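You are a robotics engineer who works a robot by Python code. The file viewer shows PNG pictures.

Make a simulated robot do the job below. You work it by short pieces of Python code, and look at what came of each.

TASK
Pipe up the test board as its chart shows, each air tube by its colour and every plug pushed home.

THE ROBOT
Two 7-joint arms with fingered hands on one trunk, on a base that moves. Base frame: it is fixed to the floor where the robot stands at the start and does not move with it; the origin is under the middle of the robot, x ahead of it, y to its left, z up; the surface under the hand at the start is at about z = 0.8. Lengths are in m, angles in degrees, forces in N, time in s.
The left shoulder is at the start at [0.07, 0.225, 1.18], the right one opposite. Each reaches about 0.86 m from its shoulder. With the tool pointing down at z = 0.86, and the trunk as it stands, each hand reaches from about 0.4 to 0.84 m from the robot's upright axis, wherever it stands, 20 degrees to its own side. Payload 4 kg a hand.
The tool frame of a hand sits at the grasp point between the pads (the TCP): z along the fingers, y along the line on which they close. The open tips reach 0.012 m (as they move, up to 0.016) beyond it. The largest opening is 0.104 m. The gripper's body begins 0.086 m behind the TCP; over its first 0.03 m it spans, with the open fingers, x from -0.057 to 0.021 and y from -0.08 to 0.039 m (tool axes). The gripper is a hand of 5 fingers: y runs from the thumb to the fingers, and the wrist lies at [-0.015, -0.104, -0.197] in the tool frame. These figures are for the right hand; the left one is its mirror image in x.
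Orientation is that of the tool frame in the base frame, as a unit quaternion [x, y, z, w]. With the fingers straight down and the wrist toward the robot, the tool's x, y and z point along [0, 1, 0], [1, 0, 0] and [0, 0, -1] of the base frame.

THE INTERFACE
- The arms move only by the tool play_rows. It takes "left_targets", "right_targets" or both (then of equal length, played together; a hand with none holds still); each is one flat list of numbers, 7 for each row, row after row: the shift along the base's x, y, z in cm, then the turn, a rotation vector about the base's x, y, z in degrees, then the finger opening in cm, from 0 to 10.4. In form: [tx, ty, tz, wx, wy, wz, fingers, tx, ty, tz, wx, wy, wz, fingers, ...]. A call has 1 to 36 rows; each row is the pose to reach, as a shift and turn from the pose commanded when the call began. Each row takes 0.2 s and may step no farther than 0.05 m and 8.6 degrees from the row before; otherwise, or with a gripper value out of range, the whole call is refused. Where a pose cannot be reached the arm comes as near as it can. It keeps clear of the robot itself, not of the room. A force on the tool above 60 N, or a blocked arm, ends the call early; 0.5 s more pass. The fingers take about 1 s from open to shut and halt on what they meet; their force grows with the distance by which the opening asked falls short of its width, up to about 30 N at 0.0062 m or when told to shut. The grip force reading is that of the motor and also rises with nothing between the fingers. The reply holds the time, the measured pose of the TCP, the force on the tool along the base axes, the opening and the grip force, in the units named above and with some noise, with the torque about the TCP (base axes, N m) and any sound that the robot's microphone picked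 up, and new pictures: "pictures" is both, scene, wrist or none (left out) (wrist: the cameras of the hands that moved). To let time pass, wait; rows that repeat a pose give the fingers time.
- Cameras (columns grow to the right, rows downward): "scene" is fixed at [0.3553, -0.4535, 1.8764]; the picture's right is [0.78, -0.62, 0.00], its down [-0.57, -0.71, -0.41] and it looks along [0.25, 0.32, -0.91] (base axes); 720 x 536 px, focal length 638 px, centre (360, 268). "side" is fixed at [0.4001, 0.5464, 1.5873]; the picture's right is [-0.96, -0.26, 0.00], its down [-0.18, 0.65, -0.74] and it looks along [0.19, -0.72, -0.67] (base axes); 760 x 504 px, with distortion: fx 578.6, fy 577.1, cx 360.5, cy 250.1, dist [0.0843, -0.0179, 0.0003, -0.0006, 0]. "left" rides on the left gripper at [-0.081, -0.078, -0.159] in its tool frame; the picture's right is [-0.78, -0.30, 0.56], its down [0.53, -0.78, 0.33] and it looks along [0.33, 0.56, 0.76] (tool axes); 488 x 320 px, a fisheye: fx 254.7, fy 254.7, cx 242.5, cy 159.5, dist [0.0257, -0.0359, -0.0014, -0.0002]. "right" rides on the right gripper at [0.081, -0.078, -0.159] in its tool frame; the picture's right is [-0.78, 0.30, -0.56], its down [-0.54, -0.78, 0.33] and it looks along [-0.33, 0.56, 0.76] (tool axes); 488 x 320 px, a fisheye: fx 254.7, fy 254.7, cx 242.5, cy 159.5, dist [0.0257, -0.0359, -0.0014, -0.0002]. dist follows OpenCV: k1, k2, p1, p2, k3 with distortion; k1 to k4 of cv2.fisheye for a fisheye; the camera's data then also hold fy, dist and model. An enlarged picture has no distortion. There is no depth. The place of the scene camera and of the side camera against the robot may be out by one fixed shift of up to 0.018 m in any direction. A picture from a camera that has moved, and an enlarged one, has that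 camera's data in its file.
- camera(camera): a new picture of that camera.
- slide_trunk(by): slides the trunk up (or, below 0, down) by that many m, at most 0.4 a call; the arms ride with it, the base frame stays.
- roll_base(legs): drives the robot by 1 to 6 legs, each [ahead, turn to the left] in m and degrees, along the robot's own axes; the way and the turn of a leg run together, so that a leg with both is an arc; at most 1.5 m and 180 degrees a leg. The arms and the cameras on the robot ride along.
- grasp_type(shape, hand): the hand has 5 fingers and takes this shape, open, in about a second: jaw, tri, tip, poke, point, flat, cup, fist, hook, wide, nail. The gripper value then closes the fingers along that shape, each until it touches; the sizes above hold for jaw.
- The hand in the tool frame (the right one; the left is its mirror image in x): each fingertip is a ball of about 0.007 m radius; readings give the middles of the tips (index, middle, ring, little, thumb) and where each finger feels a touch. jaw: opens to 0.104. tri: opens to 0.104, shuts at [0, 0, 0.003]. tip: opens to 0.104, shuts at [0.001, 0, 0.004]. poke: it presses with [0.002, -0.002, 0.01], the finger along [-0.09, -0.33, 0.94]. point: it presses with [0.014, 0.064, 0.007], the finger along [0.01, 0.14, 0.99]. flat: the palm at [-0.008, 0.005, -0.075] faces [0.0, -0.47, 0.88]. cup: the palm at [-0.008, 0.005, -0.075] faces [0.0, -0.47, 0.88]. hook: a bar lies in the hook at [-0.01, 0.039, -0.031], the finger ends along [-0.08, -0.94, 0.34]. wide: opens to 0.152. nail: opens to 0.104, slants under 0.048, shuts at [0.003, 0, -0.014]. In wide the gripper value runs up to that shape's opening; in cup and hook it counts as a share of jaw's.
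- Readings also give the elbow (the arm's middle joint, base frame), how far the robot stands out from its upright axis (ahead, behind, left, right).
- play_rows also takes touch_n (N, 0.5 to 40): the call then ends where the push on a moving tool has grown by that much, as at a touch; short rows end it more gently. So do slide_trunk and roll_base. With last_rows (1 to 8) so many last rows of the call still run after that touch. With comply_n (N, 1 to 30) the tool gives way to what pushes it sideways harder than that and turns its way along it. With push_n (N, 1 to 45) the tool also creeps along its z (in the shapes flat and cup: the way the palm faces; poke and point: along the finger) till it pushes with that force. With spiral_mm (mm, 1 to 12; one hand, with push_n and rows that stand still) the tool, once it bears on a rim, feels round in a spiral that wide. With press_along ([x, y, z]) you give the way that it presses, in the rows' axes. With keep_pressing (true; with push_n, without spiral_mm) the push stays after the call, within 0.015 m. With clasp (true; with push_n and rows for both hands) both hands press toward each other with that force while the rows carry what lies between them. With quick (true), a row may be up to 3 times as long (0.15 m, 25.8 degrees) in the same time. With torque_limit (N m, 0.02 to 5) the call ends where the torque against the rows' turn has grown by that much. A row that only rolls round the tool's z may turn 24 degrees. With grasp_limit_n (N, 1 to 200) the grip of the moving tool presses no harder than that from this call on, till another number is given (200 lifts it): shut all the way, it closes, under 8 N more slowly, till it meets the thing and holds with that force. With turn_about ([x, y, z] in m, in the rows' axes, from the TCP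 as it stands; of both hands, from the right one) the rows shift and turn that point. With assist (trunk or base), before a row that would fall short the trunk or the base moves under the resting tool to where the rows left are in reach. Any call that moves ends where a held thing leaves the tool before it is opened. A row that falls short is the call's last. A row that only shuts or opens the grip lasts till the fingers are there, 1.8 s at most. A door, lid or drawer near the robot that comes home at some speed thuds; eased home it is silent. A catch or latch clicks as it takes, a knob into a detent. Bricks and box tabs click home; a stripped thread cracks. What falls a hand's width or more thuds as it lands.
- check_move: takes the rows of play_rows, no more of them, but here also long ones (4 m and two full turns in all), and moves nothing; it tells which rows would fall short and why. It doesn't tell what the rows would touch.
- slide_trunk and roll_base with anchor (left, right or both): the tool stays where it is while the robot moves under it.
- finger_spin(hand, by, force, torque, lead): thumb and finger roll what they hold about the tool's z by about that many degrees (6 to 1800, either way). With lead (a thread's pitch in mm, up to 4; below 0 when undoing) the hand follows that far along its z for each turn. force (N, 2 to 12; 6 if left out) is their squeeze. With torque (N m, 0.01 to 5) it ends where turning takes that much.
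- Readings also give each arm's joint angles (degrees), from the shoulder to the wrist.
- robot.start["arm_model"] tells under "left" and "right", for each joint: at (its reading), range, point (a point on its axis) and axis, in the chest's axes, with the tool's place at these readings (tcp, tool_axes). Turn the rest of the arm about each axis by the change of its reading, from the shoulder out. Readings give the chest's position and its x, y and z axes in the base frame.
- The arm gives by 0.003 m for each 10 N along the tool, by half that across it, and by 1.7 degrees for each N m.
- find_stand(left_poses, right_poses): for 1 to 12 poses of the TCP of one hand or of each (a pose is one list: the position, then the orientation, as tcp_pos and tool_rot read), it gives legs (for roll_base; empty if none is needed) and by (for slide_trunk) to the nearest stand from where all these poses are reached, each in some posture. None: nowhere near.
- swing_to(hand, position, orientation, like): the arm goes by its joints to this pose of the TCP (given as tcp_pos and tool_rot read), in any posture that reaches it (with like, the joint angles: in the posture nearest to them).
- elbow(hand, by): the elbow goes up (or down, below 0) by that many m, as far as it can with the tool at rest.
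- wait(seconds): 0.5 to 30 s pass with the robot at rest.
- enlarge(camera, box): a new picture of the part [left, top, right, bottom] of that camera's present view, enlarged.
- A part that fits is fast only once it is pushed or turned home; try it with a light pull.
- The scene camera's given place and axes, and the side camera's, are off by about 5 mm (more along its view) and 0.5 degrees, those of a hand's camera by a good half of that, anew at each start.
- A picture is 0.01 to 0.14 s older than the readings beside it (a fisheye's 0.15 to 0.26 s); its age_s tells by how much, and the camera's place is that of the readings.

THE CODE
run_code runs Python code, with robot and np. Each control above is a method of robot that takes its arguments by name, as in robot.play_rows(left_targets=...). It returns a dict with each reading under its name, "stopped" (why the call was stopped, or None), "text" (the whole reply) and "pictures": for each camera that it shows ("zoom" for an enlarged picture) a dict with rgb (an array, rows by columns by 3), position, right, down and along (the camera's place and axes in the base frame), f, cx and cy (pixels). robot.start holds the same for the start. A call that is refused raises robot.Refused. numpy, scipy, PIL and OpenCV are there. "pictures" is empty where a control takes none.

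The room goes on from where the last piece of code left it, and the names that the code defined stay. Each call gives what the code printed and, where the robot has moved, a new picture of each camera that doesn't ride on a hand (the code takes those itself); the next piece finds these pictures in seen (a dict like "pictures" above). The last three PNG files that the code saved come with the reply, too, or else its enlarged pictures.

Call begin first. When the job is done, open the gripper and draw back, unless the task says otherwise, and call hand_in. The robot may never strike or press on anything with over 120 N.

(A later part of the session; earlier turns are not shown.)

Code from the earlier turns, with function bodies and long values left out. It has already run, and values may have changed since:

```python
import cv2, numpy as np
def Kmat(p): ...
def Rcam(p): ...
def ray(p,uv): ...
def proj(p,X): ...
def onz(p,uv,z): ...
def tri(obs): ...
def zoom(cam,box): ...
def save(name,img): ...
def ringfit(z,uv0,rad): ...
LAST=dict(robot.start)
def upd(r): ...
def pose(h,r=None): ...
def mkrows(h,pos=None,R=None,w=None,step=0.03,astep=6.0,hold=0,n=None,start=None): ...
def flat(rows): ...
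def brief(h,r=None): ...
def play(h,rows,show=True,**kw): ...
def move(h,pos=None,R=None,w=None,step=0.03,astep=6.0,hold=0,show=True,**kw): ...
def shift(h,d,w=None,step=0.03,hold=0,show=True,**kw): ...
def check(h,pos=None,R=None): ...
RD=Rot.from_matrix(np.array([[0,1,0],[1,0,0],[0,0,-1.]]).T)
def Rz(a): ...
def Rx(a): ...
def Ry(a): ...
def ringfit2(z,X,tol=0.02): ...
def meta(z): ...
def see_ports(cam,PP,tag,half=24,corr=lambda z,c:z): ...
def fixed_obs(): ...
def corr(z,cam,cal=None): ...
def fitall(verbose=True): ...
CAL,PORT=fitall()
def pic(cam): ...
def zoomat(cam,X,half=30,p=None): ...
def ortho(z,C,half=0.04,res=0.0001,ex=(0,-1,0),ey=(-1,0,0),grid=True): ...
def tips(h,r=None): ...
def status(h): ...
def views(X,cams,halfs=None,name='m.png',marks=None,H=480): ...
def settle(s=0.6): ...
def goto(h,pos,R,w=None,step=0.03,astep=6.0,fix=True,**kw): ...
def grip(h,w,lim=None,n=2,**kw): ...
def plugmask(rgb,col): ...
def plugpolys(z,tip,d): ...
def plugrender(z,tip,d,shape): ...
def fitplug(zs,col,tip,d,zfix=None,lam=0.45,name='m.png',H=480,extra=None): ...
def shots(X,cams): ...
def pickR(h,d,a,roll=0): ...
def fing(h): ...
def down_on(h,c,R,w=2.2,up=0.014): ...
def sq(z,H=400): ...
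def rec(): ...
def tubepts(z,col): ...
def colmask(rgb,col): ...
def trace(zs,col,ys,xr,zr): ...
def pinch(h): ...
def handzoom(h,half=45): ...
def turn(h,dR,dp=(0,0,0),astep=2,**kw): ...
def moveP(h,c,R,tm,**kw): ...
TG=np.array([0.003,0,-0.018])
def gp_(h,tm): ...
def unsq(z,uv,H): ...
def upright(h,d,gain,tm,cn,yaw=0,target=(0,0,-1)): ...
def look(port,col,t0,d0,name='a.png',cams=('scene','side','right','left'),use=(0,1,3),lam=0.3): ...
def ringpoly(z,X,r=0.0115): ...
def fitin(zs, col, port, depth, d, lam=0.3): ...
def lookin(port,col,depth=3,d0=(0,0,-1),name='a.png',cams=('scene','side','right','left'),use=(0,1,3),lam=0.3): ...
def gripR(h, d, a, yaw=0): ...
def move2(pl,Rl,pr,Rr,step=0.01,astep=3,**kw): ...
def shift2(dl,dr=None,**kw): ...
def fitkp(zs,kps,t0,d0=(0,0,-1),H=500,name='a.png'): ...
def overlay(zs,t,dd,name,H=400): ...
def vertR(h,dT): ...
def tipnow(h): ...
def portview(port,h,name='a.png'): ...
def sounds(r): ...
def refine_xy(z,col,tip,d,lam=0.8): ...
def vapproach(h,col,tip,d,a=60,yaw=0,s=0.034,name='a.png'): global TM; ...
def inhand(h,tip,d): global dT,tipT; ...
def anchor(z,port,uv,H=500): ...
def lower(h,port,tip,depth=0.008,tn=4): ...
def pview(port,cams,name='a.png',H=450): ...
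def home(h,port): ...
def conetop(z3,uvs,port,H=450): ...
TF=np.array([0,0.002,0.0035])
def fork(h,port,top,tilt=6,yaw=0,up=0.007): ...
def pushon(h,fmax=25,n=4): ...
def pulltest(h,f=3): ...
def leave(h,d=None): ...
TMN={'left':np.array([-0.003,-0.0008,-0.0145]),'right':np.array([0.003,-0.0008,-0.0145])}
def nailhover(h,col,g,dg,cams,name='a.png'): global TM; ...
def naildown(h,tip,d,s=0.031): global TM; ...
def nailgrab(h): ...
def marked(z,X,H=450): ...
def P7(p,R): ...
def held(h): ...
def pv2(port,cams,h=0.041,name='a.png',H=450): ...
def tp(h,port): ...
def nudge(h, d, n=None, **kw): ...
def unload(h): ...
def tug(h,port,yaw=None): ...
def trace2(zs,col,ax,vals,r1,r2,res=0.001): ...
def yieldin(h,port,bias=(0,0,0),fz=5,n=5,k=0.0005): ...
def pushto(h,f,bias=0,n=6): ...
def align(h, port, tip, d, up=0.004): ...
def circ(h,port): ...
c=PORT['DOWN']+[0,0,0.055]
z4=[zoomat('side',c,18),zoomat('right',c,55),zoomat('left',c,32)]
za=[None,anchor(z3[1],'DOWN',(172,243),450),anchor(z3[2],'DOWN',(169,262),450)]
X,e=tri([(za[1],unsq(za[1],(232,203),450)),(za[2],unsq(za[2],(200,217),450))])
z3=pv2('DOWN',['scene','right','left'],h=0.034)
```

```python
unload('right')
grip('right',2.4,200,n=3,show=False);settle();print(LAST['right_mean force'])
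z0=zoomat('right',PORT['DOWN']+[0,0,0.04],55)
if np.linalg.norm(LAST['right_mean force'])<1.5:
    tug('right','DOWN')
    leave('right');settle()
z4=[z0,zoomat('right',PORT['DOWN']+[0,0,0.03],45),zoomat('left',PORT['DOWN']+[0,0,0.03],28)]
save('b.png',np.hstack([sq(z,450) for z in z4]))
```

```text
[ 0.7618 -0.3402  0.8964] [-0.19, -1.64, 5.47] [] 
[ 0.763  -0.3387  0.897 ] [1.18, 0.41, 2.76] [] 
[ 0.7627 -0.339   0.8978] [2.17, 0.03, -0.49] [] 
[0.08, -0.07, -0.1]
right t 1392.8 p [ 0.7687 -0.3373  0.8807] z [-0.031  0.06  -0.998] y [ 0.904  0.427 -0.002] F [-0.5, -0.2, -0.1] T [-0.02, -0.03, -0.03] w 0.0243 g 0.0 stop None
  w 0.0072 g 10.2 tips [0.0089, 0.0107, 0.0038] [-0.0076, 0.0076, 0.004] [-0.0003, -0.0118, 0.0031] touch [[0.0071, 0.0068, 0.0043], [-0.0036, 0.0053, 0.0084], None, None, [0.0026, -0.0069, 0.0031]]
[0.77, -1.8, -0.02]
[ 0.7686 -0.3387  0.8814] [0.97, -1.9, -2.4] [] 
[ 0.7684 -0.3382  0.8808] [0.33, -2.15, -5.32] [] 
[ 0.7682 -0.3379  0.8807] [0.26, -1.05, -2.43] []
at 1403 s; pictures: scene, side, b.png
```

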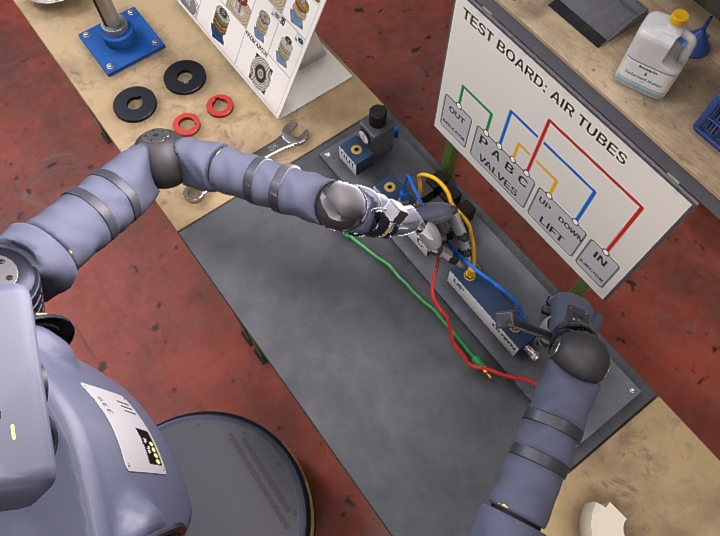

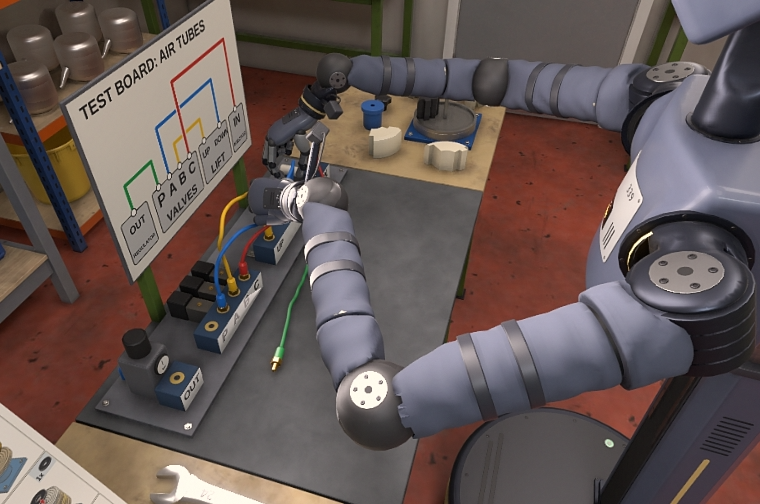

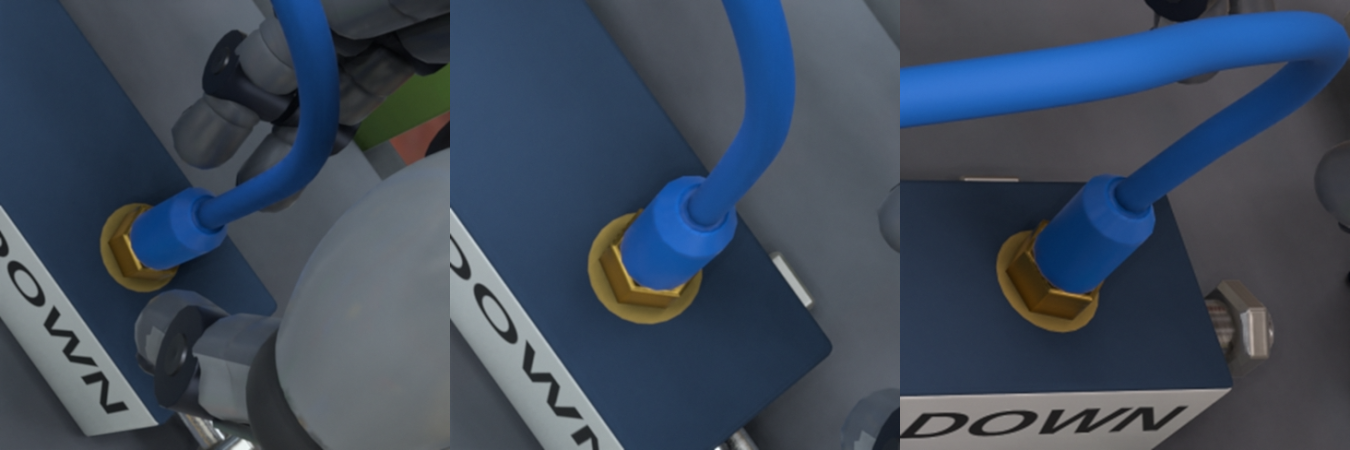

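```python
import inspect
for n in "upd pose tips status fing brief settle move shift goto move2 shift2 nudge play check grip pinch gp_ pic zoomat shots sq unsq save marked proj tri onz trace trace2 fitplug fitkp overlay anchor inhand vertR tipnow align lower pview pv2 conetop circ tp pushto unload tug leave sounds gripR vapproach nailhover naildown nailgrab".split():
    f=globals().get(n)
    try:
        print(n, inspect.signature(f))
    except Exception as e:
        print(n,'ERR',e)
print(TG,TF,TMN)
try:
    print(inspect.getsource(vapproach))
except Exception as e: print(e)
status()
```

```text
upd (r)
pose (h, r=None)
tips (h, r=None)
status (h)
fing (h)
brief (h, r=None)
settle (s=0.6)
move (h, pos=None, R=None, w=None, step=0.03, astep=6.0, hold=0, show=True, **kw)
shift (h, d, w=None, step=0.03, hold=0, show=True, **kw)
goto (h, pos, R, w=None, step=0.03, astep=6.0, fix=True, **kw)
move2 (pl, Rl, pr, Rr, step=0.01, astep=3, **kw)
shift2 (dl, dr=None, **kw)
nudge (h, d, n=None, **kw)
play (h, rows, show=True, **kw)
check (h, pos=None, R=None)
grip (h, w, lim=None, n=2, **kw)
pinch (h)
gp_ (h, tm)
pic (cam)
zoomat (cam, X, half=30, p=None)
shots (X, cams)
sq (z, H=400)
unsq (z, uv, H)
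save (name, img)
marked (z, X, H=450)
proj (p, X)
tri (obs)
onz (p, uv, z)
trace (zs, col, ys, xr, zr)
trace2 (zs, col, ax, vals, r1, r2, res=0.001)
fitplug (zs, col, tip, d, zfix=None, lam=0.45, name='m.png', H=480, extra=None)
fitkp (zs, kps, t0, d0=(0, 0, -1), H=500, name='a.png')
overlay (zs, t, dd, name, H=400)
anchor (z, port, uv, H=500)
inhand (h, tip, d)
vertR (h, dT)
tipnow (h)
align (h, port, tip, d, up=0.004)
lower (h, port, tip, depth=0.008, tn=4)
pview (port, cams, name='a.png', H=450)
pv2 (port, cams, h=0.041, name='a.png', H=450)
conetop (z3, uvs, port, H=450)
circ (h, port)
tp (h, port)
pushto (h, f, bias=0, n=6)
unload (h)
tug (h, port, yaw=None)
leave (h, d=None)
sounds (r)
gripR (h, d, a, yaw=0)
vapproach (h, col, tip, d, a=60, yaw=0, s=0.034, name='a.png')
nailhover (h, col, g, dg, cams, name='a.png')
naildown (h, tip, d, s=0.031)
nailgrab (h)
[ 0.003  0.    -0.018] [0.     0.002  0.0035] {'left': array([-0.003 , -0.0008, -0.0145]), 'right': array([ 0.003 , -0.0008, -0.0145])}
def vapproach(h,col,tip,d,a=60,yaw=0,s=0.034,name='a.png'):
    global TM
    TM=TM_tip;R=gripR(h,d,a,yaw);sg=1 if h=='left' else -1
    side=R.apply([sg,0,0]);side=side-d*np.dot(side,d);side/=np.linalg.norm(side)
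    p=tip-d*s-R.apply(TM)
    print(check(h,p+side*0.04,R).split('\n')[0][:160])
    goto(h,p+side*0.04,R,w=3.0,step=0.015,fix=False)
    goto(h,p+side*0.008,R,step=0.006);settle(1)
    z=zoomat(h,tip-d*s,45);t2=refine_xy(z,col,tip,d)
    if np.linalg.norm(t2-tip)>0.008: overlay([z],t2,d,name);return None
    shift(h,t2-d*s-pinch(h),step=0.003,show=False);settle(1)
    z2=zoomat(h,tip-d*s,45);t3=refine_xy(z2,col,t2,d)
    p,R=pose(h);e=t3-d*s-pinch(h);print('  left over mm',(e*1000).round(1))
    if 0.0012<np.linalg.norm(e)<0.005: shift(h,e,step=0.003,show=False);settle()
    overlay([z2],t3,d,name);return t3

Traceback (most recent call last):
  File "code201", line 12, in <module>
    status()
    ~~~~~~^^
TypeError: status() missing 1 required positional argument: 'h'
at 1403 s; pictures: none, as the robot has not moved
```

```python
settle()
shift('right',[0,-0.005,0.06],step=0.01)
grip('left',3.5,200,n=4)
settle()
p,R=pose('left')
shift('left',-R.apply([0,0,0.06]),step=0.01)
settle()
status('left');status('right')
p=pic('scene');q=pic('side')
save('a.png',sq(zoomat('scene',[0.74,-0.18,0.85],190),800))
```

```text
right t 1405.3 p [ 0.7859 -0.3791  0.9531] z [-0.029  0.059 -0.998] y [ 0.904  0.427 -0.001] F [0.8, -0.2, 0.0] T [0.0, -0.04, 0.0] w 0.021 g 0.1 stop None
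left t 1407.4 p [ 0.7354 -0.2173  0.9652] z [ 0.112 -0.763 -0.637] y [0.99  0.142 0.003] F [-0.6, 0.3, 0.4] T [-0.01, 0.0, 0.02] w 0.0359 g 0.0 stop None
left t 1409.8 p [ 0.7287 -0.1702  1.0034] z [ 0.111 -0.764 -0.636] y [0.99  0.144 0.001] F [0.3, 0.0, 0.1] T [0.01, -0.02, -0.02] w 0.0361 g 0.1 stop None
left t 1410.4 p [ 0.7291 -0.1706  1.0033] z [ 0.111 -0.764 -0.636] y [0.99  0.144 0.001] F [-0.1, -0.9, 1.0] T [0.0, 0.0, 0.0] w 0.0361 g 0.0 stop None
 joints [70.8, 36.1, -67.1, 100.2, 47.8, -50.3, 96.3] elbow [0.4472, 0.2342, 1.0515] chest [0.0879, -0.1503, 1.1334]
 index [ 0.7541 -0.1754  1.0077] thumb [ 0.7041 -0.1765  1.0018] tool [-0.0087, 0.0241, 0.0036] [-0.0003, -0.0256, 0.0027]
  left_touch [[-0.0047, 0.0045, 0.0032], [0.0056, 0.0059, 0.0038], None, None, [0.0014, -0.0085, 0.0035]]
right t 1410.4 p [ 0.7858 -0.3789  0.953 ] z [-0.029  0.059 -0.998] y [ 0.904  0.427 -0.001] F [-0.1, -0.5, 0.7] T [-0.02, 0.01, 0.01] w 0.021 g 0.0 stop None
 joints [78.9, 32.4, -64.8, 64.3, 76.7, -65.9, 0.1] elbow [0.4195, -0.559, 1.0862] chest [0.0879, -0.1503, 1.1334]
 index [ 0.7983 -0.363   0.9494] thumb [ 0.7692 -0.3877  0.9496] tool [0.0088, 0.0181, 0.0042] [-0.0011, -0.0188, 0.0034]
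  right_touch [[0.0079, 0.0066, 0.0042], [-0.0056, 0.0048, 0.0068], None, None, [0.0024, -0.007, 0.0035]]
at 1410 s; pictures: scene, side, a.png
```

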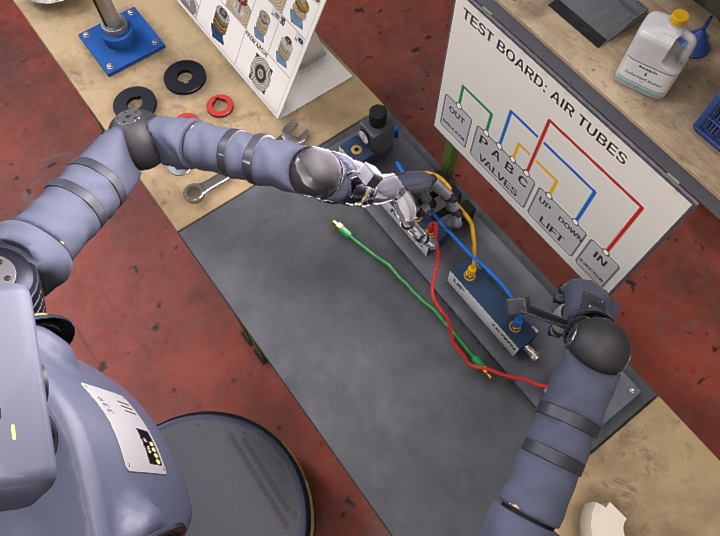

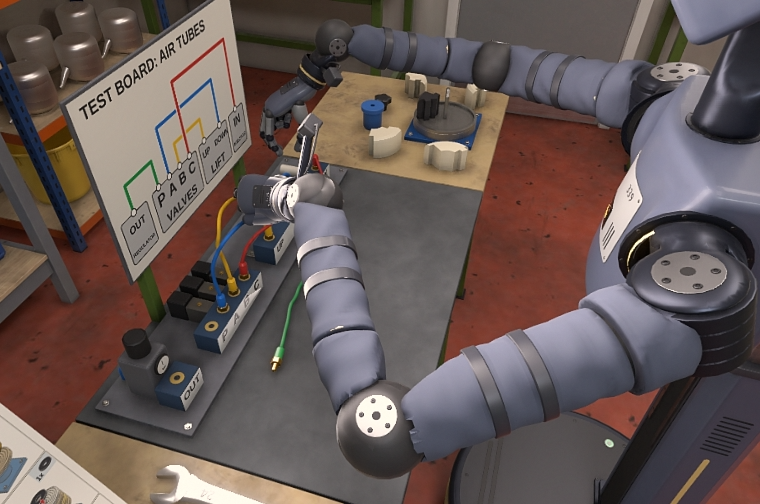

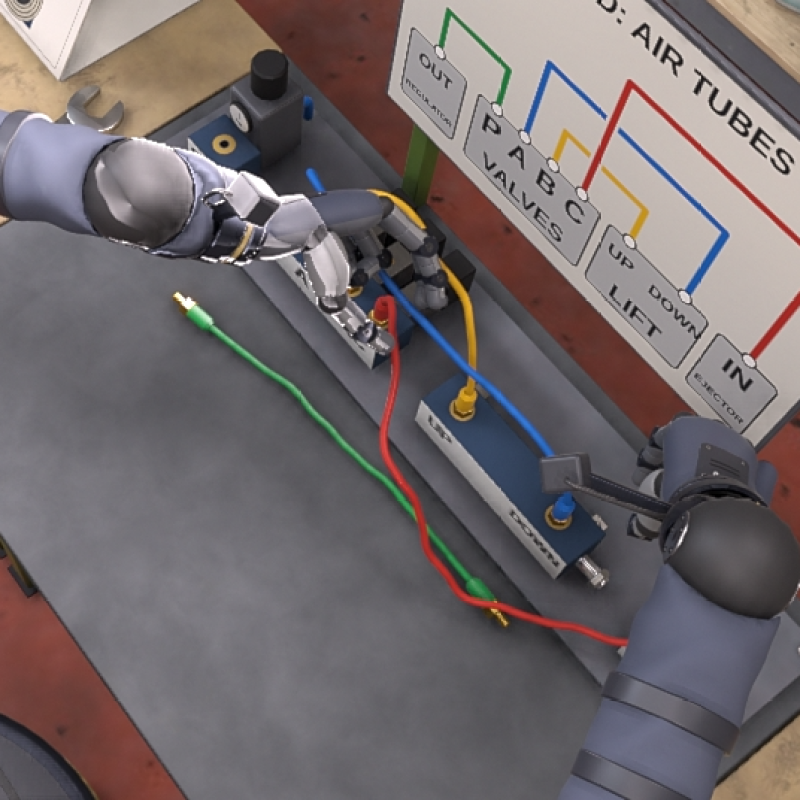

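```python
shift('left',[-0.03,0.04,0.03],step=0.015,show=False)
print(check('left',np.array([0.68,0.06,0.98]),RD)[:200])
goto('left',np.array([0.68,0.06,0.98]),RD,step=0.02,fix=False)
X=PORT['OUT']+[0.02,0,0.02]
zs=[zoomat('scene',X,45),zoomat('side',X,60),zoomat('left',X,60)]
save('a.png',np.hstack([marked(z,PORT['OUT'],600) for z in zs]))
```

```text
every row is in reach
left fingertips at the last pose, as now bent (base frame): [[0.704, 0.05, 0.977], [0.704, 0.067, 0.977], [0.673, 0.084, 1.036], [0.672, 0.096, 1.043], [0.654, 0.059, 0.978]]
left t 1414.7 p [0.6785 0.0586 0.9796] z [-0.001 -0.004 -1.   ] y [ 1.    -0.003 -0.001] F [0.0, 0.0, -0.5] T [0.01, 0.01, 0.0] w 0.0361 g 0.0 stop None
at 1415 s; pictures: scene, side, a.png
```

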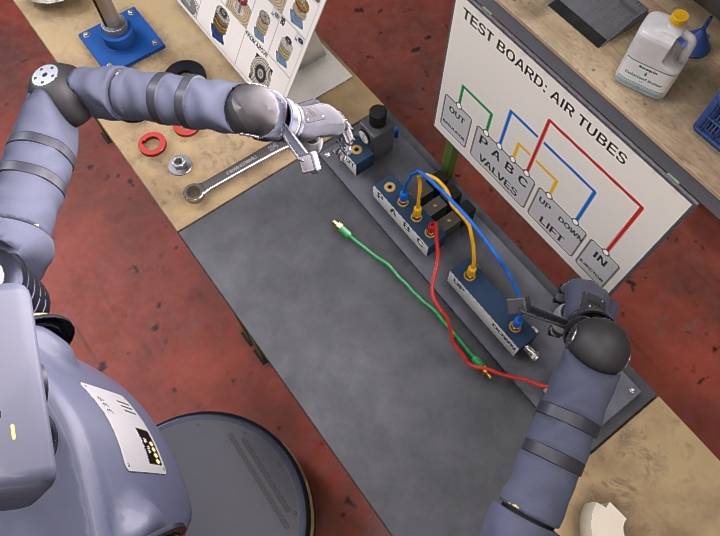

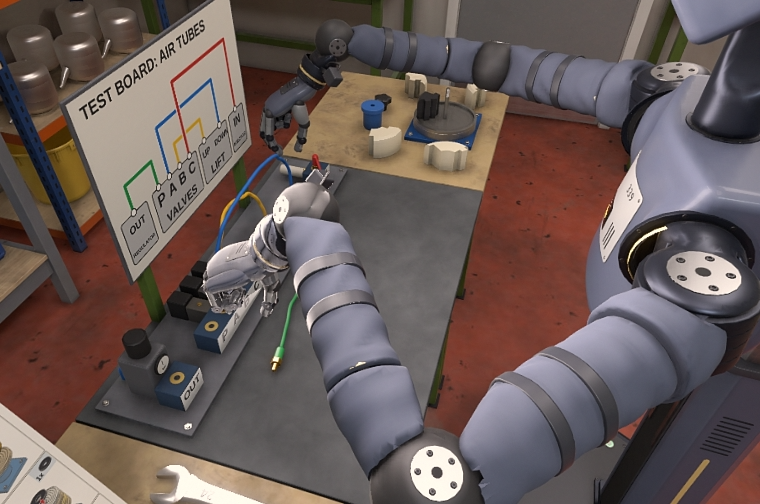

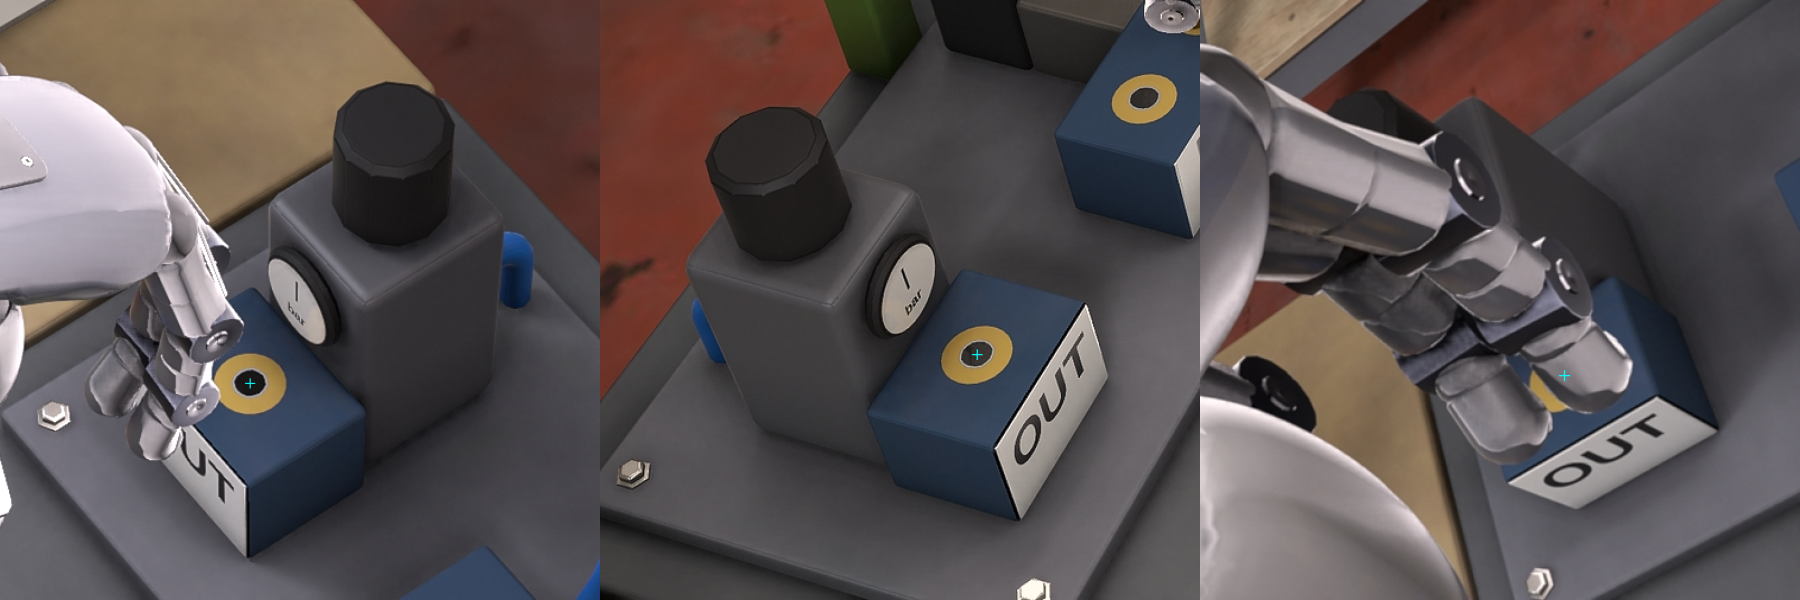

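```python
for nm,a,b in [('gauge',(297,298),(310,290)),('LF',(270,205),(238,305)),('RF',(368,303),(312,188)),('knob',(393,123),(168,150)),('blkRB',(364,403),(363,270)),('blkRF',(247,480),(487,304))]:
    X,e=tri([(zs[0],unsq(zs[0],a,600)),(zs[1],unsq(zs[1],b,600))]);print(nm,((X-PORT['OUT'])*1000).round(1),e)
for yaw in (30,45,60,75,90,110):
    R=gripR('left',np.array([0,0,-1.]),70,yaw)
    print(yaw,check('left',PORT['OUT']+[0,0,0.03],R).split('\n')[0][:250])
for yaw in (-45,-60,-75,-90):
    R=gripR('left',np.array([0,0,-1.]),80,yaw)
    print(yaw,check('left',PORT['OUT']+[0,0,0.03],R).split('\n')[0][:250])
```

```text
gauge [16.9 -0.5 26.2] [0.6, 0.6]
LF [24.2 19.9 42.9] [0.1, 0.1]
RF [ 24.1 -23.9  43.6] [0.1, 0.1]
knob [50.1 -2.  79.7] [0.6, 0.6]
blkRB [ 20.  -27.1   0.8] [0.9, 0.9]
blkRF [-22.8 -25.8   0.3] [1.1, 1.1]
30 every row is in reach
45 every row is in reach
60 every row is in reach
75 every row is in reach
90 every row is in reach
110 every row is in reach
-45 every row is in reach
-60 every row is in reach
-75 left hand would fall short: row 10 (row 10: the arm is stretched; short by 0.01 m and 5.0 degrees; no clear posture reaches the last pose from here; it does with the base 0.1 m ahead and 0.0 to the left; it does with the tool turned by [26.0, -15.0, 
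-90 left hand would fall short: row 11, 12 (row 11: the arm is stretched; short by 0.01 m and 5.0 degrees; no clear posture reaches the last pose from here; it does with the base 0.1 m ahead and 0.0 to the left; it does with the tool turned by [0.0, -30.
at 1415 s; pictures: scene, side
```

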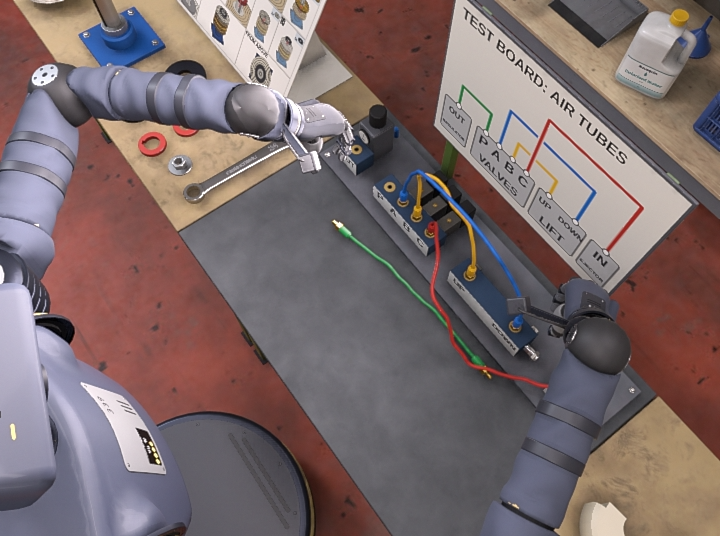

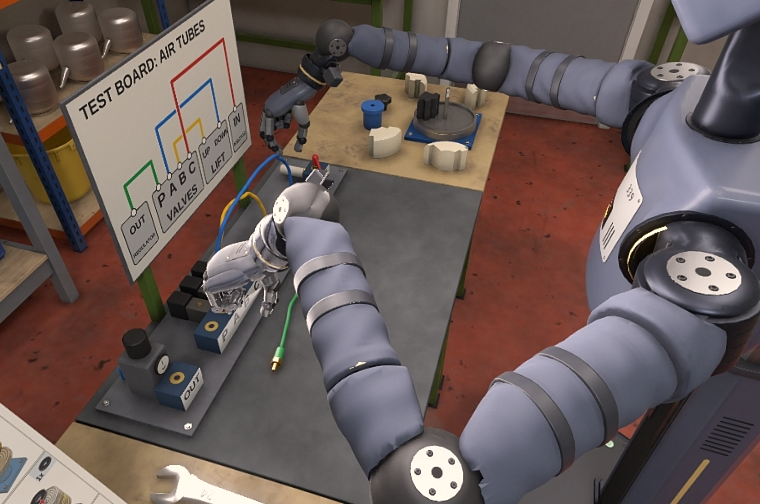

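```python
tip,d=nailhover('left','green',[0.67,0.04,0.8075],[0,1,0],['scene','left'])
```

```text
left t 1416.8 p [0.672  0.0089 0.8976] z [-0.     0.003 -1.   ] y [1.    0.004 0.   ] F [0.5, -0.1, -0.2] T [0.0, 0.03, 0.02] w 0.0361 g 0.0 stop None
plug tip [0.6685 0.0314 0.8075] dir [-0.124  0.992  0.   ] score 256
at 1420 s; pictures: scene, side, a.png
```

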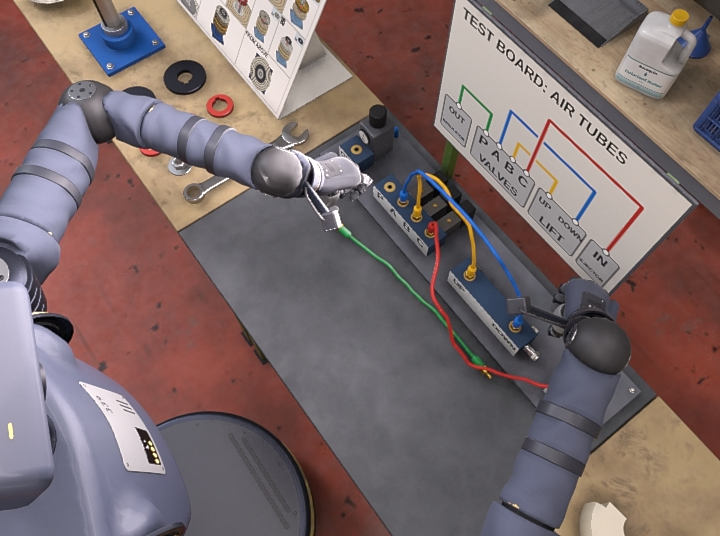

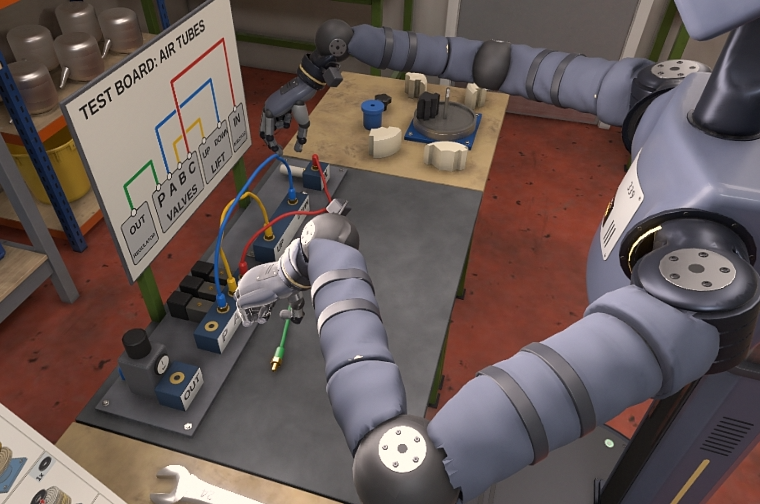

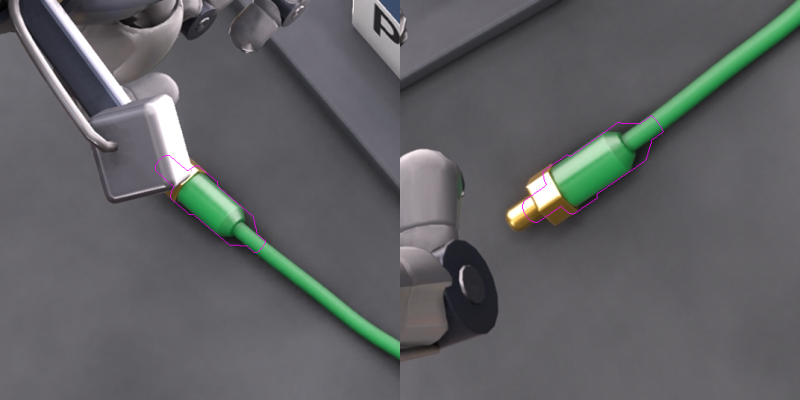

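```python
tip,d=fitplug(shots(tip-d*0.02,['side','left']),'green',tip+d*0.007,d,zfix=0.8075,lam=0.6,name='a.png',H=400)
```

```text
plug tip [0.668  0.0381 0.8075] dir [-0.111  0.994  0.   ] score 279
at 1420 s; pictures: a.png
```

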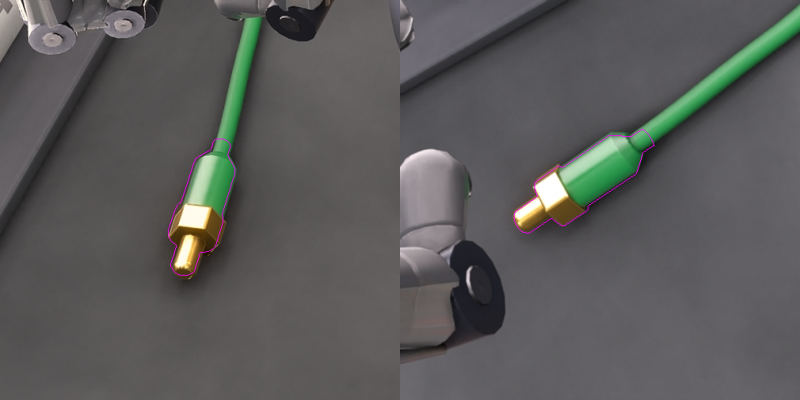

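```python
if naildown('left',tip,d): nailgrab('left')
c=pinch('left')
save('a.png',np.hstack([sq(z,450) for z in shots(c,['scene','side','left'])]))
```

```text
left t 1422.0 p [0.6723 0.0092 0.8236] z [-0.003  0.006 -1.   ] y [ 0.995  0.105 -0.003] F [-0.1, 0.3, -0.1] T [-0.02, -0.01, 0.03] w 0.0263 g 0.1 stop None
left t 1424.3 p [0.6704 0.01   0.8069] z [ 0.004 -0.001 -1.   ] y [0.994 0.113 0.004] F [0.0, -0.1, 0.3] T [0.03, 0.01, 0.0] w 0.0263 g 0.0 stop None
left t 1427.5 p [0.6727 0.0115 0.7938] z [ 0.006 -0.003 -1.   ] y [0.994 0.113 0.005] F [0.8, 1.1, 2.1] T [-0.01, -0.01, 0.0] w 0.0258 g 0.1 stop stopped in row 13 (left hand): the force on the tool changed by as much as was asked; the commanded pose now lies on the row's line, as far along as the tool got
 tips [[0.6922, 0.0116, 0.8081], [0.6678, 0.0192, 0.8415], [0.6513, 0.0062, 0.809]] touch [[-0.0065, 0.0164, -0.0058], None, None, None, None] F [0.35, -0.1, 1.74]
  pinch-plug mm [0.4 0.7 1.2]
  w 0.0136 g 5.0 tips [-0.0031, 0.0124, -0.0141] [0.0099, -0.0034, -0.0536] [-0.0031, -0.0149, -0.0157] touch [[-0.004, 0.0113, -0.0121], None, None, None, [-0.0025, -0.0095, -0.0143]]
  w 0.0122 g 4.8 tips [-0.0038, 0.0141, -0.0142] [0.0091, -0.0023, -0.0583] [-0.0031, -0.0149, -0.0157] touch [[-0.003, 0.0082, -0.0158], None, None, None, [-0.0036, -0.0094, -0.0128]]
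at 1432 s; pictures: scene, side, a.png
```

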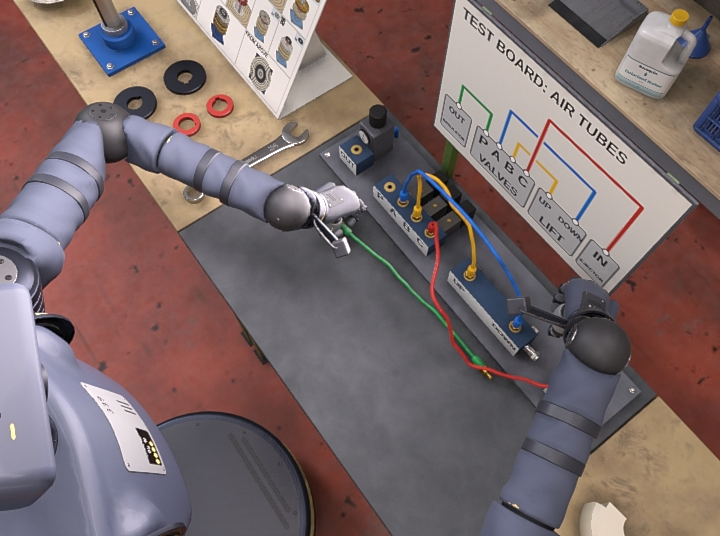

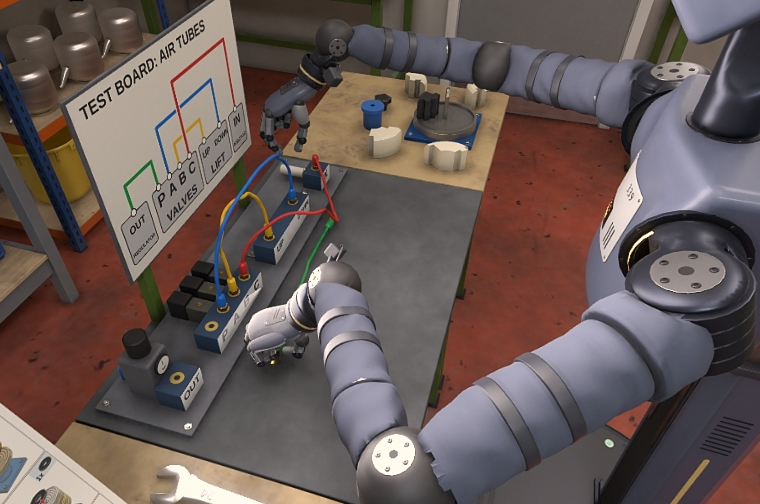

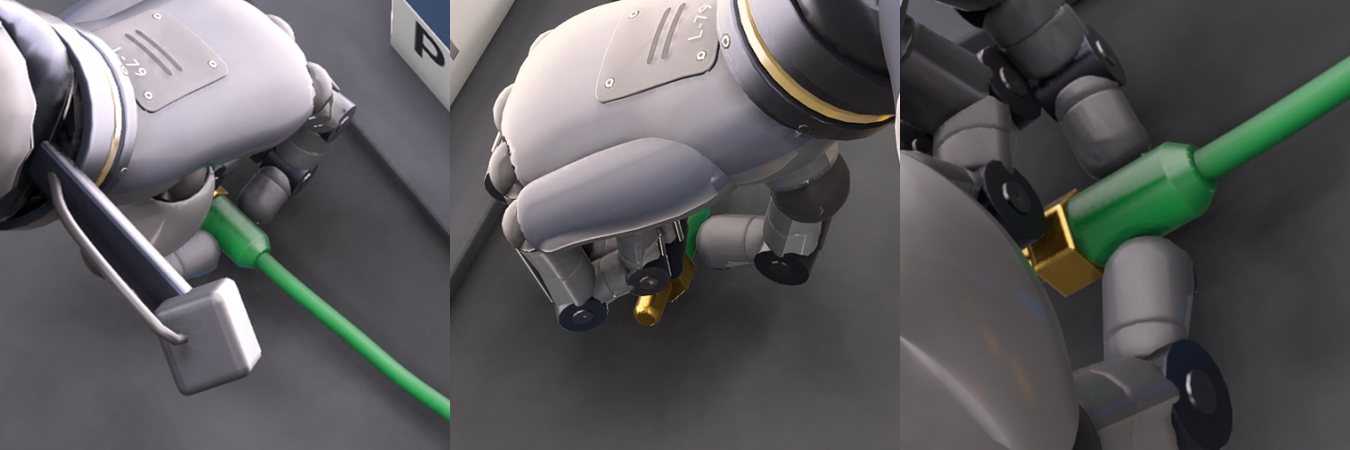

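```python
shift('left',[-0.01,0.06,0.03],step=0.003,touch_n=4);settle();fing('left')
save('a.png',sq(zoomat('scene',[0.68,-0.2,0.82],130),600))
```

```text
left t 1436.7 p [0.6621 0.07   0.8368] z [-0.001 -0.004 -1.   ] y [ 0.994  0.113 -0.002] F [0.2, 0.4, -0.3] T [-0.01, -0.02, 0.04] w 0.008 g 4.9 stop None
  w 0.008 g 4.6 tips [-0.0044, 0.01, -0.0149] [0.0091, -0.0023, -0.0583] [-0.0034, -0.0135, -0.0147] touch [[-0.0041, 0.0069, -0.0137], None, None, None, [-0.003, -0.0071, -0.0152]]
at 1437 s; pictures: scene, side, a.png
```

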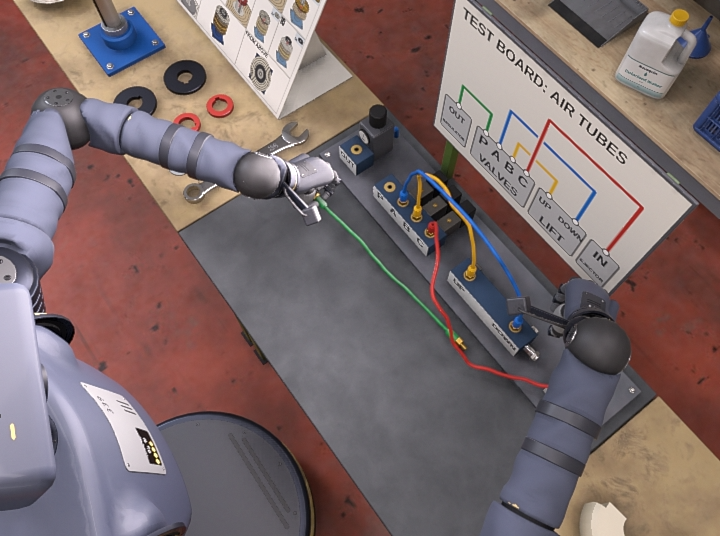

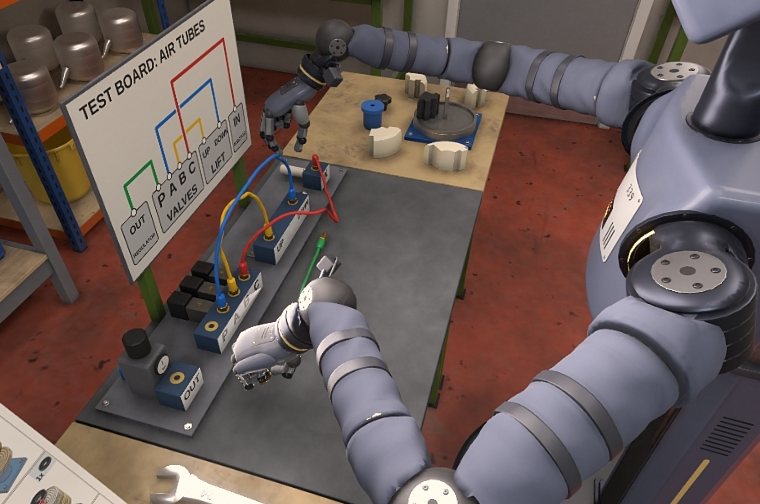

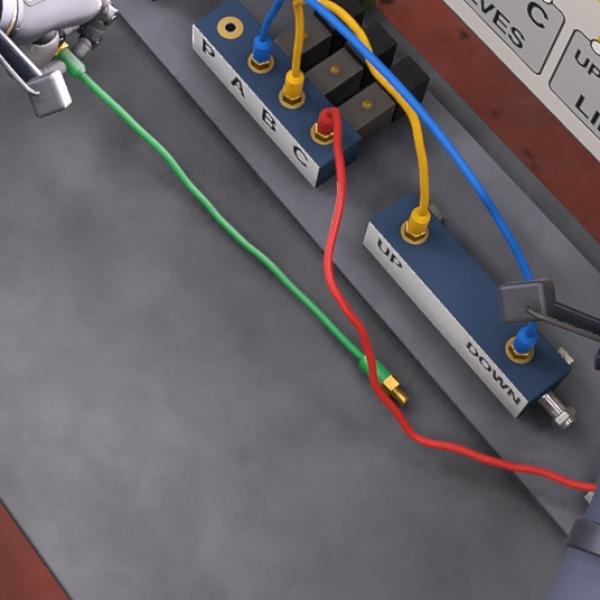

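```python
c=pinch('left')
save('a.png',np.hstack([sq(z,500) for z in shots(c,['scene','side','left'])]))
```

```text
at 1437 s; pictures: a.png
```

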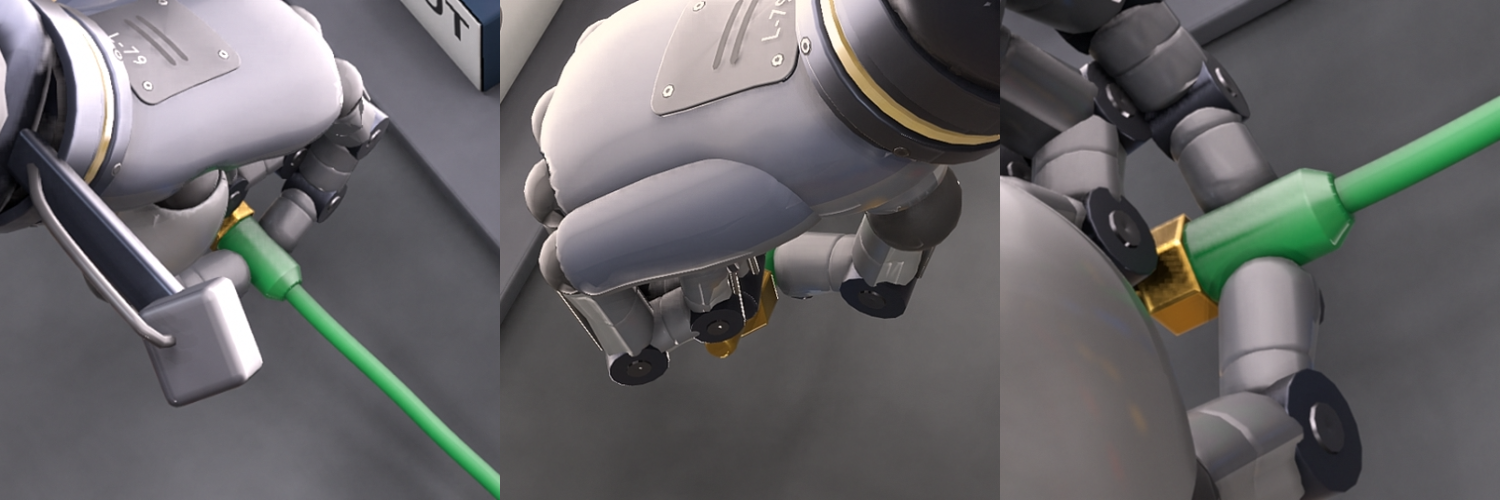

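```python
p,R=pose('left')
move('left',np.array([0.62,0.10,0.90]),Rx(-12)*R,step=0.005,astep=1.5);fing('left')
move('left',np.array([0.60,0.09,1.00]),Rx(-28)*R,step=0.005,astep=1.5);settle();fing('left')
shift('right',[-0.02,0,0.08],step=0.02,show=False)
Rr=Rx(35)*RD
print(check('right',np.array([0.60,-0.16,1.0]),Rr).split('\n')[0])
goto('right',np.array([0.60,-0.25,1.03]),Rr,w=3.5,step=0.02,fix=False)
goto('right',np.array([0.60,-0.16,0.98]),Rr,w=3.5,step=0.02,fix=False)
```

```text
left t 1441.0 p [0.6183 0.1007 0.8999] z [-0.004 -0.207 -0.978] y [ 0.993  0.111 -0.027] F [1.4, 0.0, -0.6] T [-0.02, 0.01, -0.02] w 0.0062 g 5.0 stop None
  w 0.0062 g 5.0 tips [-0.004, 0.0091, -0.0129] [0.0091, -0.0023, -0.0583] [-0.0034, -0.0135, -0.0147] touch [[-0.005, 0.0053, -0.0137], None, None, None, [-0.0032, -0.0092, -0.0139]]
left t 1445.7 p [0.6007 0.0907 0.9998] z [ 0.003 -0.475 -0.88 ] y [ 0.993  0.102 -0.052] F [0.3, 0.4, -0.1] T [-0.04, -0.01, 0.01] w 0.0062 g 4.8 stop None
  w 0.0067 g 5.3 tips [-0.0038, 0.0092, -0.0143] [0.0091, -0.0023, -0.0583] [-0.004, -0.013, -0.0143] touch [[-0.006, 0.0063, -0.0114], None, None, None, [-0.0037, -0.0082, -0.0141]]
every row is in reach
right t 1450.9 p [ 0.6023 -0.2486  1.0306] z [-0.003  0.577 -0.817] y [ 1.     0.001 -0.003] F [-0.3, 0.1, -0.2] T [0.0, -0.01, 0.01] w 0.0333 g 0.0 stop None
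right t 1453.1 p [ 0.5986 -0.1615  0.9814] z [-0.     0.57  -0.822] y [1.    0.001 0.   ] F [0.8, -0.1, -0.1] T [0.01, -0.01, -0.02] w 0.0333 g 0.1 stop None
at 1453 s; pictures: scene, side
```

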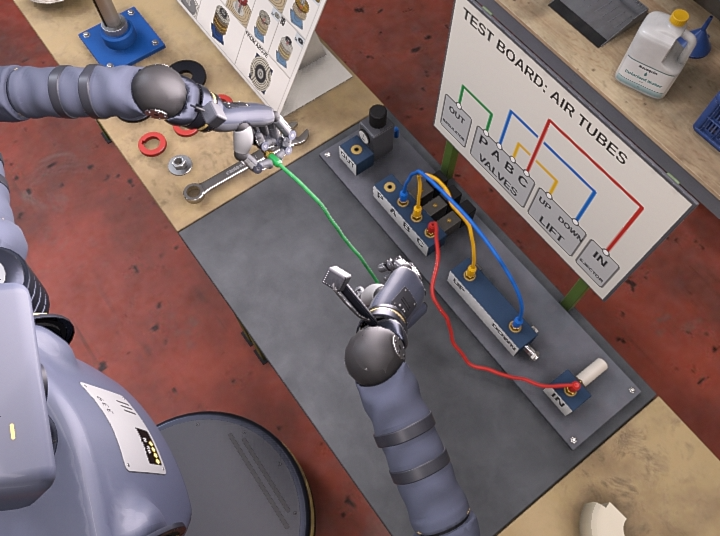

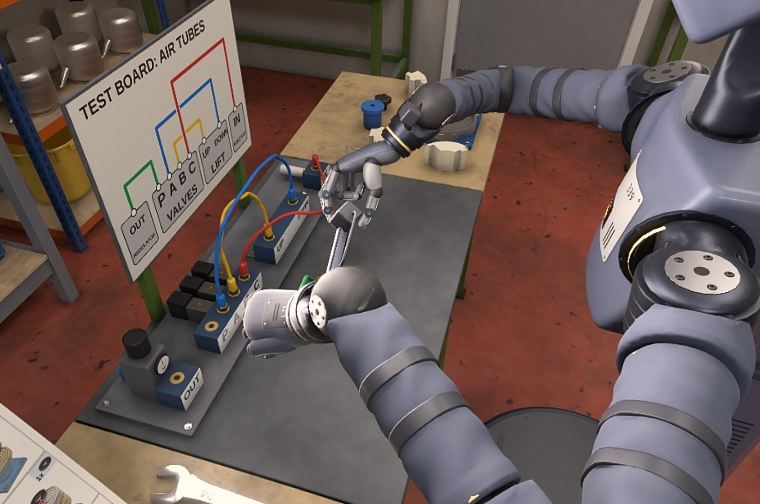

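```python
X=np.array([0.63,-0.03,0.88])
zs=[zoomat('scene',X,90),zoomat('left',X,90),zoomat('right',X,110)]
T=trace2(zs,'green',1,np.arange(0.06,-0.17,-0.015),(0.57,0.70),(0.80,1.03))
s=np.r_[0,np.cumsum(np.linalg.norm(np.diff(T[:,:3],axis=0),axis=1))]
print(np.c_[T,s].round(3));print(pinch('left'))
save('a.png',np.hstack([marked(z,T[:,:3],500) for z in zs]))
```

```text
[[ 0.603  0.06   1.018  5.644  3.     0.   ]
 [ 0.605  0.045  1.017  5.57   3.     0.015]
 [ 0.61   0.03   1.008  5.161  3.     0.033]
 [ 0.612  0.015  1.002  5.299  3.     0.05 ]
 [ 0.615  0.     0.995  5.268  3.     0.066]
 [ 0.617 -0.015  0.986  4.879  3.     0.084]
 [ 0.619 -0.03   0.966  5.813  3.     0.109]
 [ 0.622 -0.045  0.949  6.136  3.     0.132]
 [ 0.626 -0.06   0.927  5.757  3.     0.159]
 [ 0.629 -0.075  0.912  5.554  3.     0.18 ]
 [ 0.635 -0.09   0.891  6.909  3.     0.207]
 [ 0.639 -0.105  0.865  6.037  3.     0.237]
 [ 0.643 -0.12   0.843  6.987  3.     0.264]
 [ 0.641 -0.135  0.835  5.413  2.     0.281]
 [ 0.648 -0.15   0.802  6.     2.     0.318]
 [ 0.653 -0.165  0.806  4.319  2.     0.334]]
[0.6005 0.0951 1.0139]
at 1453 s; pictures: a.png
```

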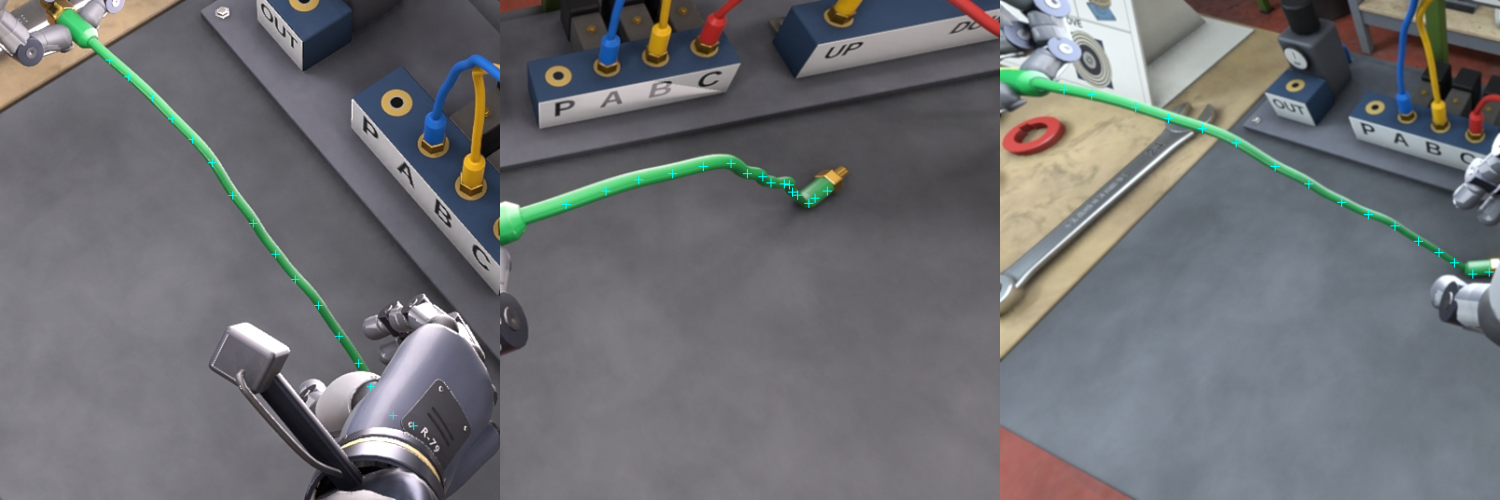

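```python
c=np.array([0.6295,-0.076,0.910]);Rr=Rz(10)*Rx(45)*RD
pr=c-Rr.apply(TG)
print(check('right',pr,Rr).split('\n')[0])
goto('right',pr-Rr.apply([0,0,0.055]),Rr,w=3.5,step=0.01,fix=False)
goto('right',pr,Rr,step=0.004,touch_n=3)
fing('right')
zs=shots(c,['scene','left','right'])
save('a.png',np.hstack([marked(z,gp_('right',TG),500) for z in zs]))
```

```text
every row is in reach
right t 1455.8 p [ 0.6329 -0.1022  0.9323] z [-0.118  0.696 -0.708] y [0.986 0.17  0.003] F [-0.3, 0.7, 0.1] T [0.01, -0.04, 0.02] w 0.0333 g 0.1 stop None
right t 1460.7 p [ 0.6288 -0.0673  0.8939] z [-0.124  0.697 -0.706] y [ 0.985  0.173 -0.001] F [0.0, -0.3, -0.1] T [0.01, -0.01, 0.0] w 0.0333 g 0.1 stop None
  w 0.0333 g 0.1 tips [0.0096, 0.0243, 0.0038] [-0.0089, 0.0234, 0.0045] [-0.0002, -0.0253, 0.0031] touch [[0.0079, 0.0066, 0.0042], [-0.0056, 0.0048, 0.0068], None, None, [0.0024, -0.007, 0.0035]]
at 1461 s; pictures: scene, side, a.png
```

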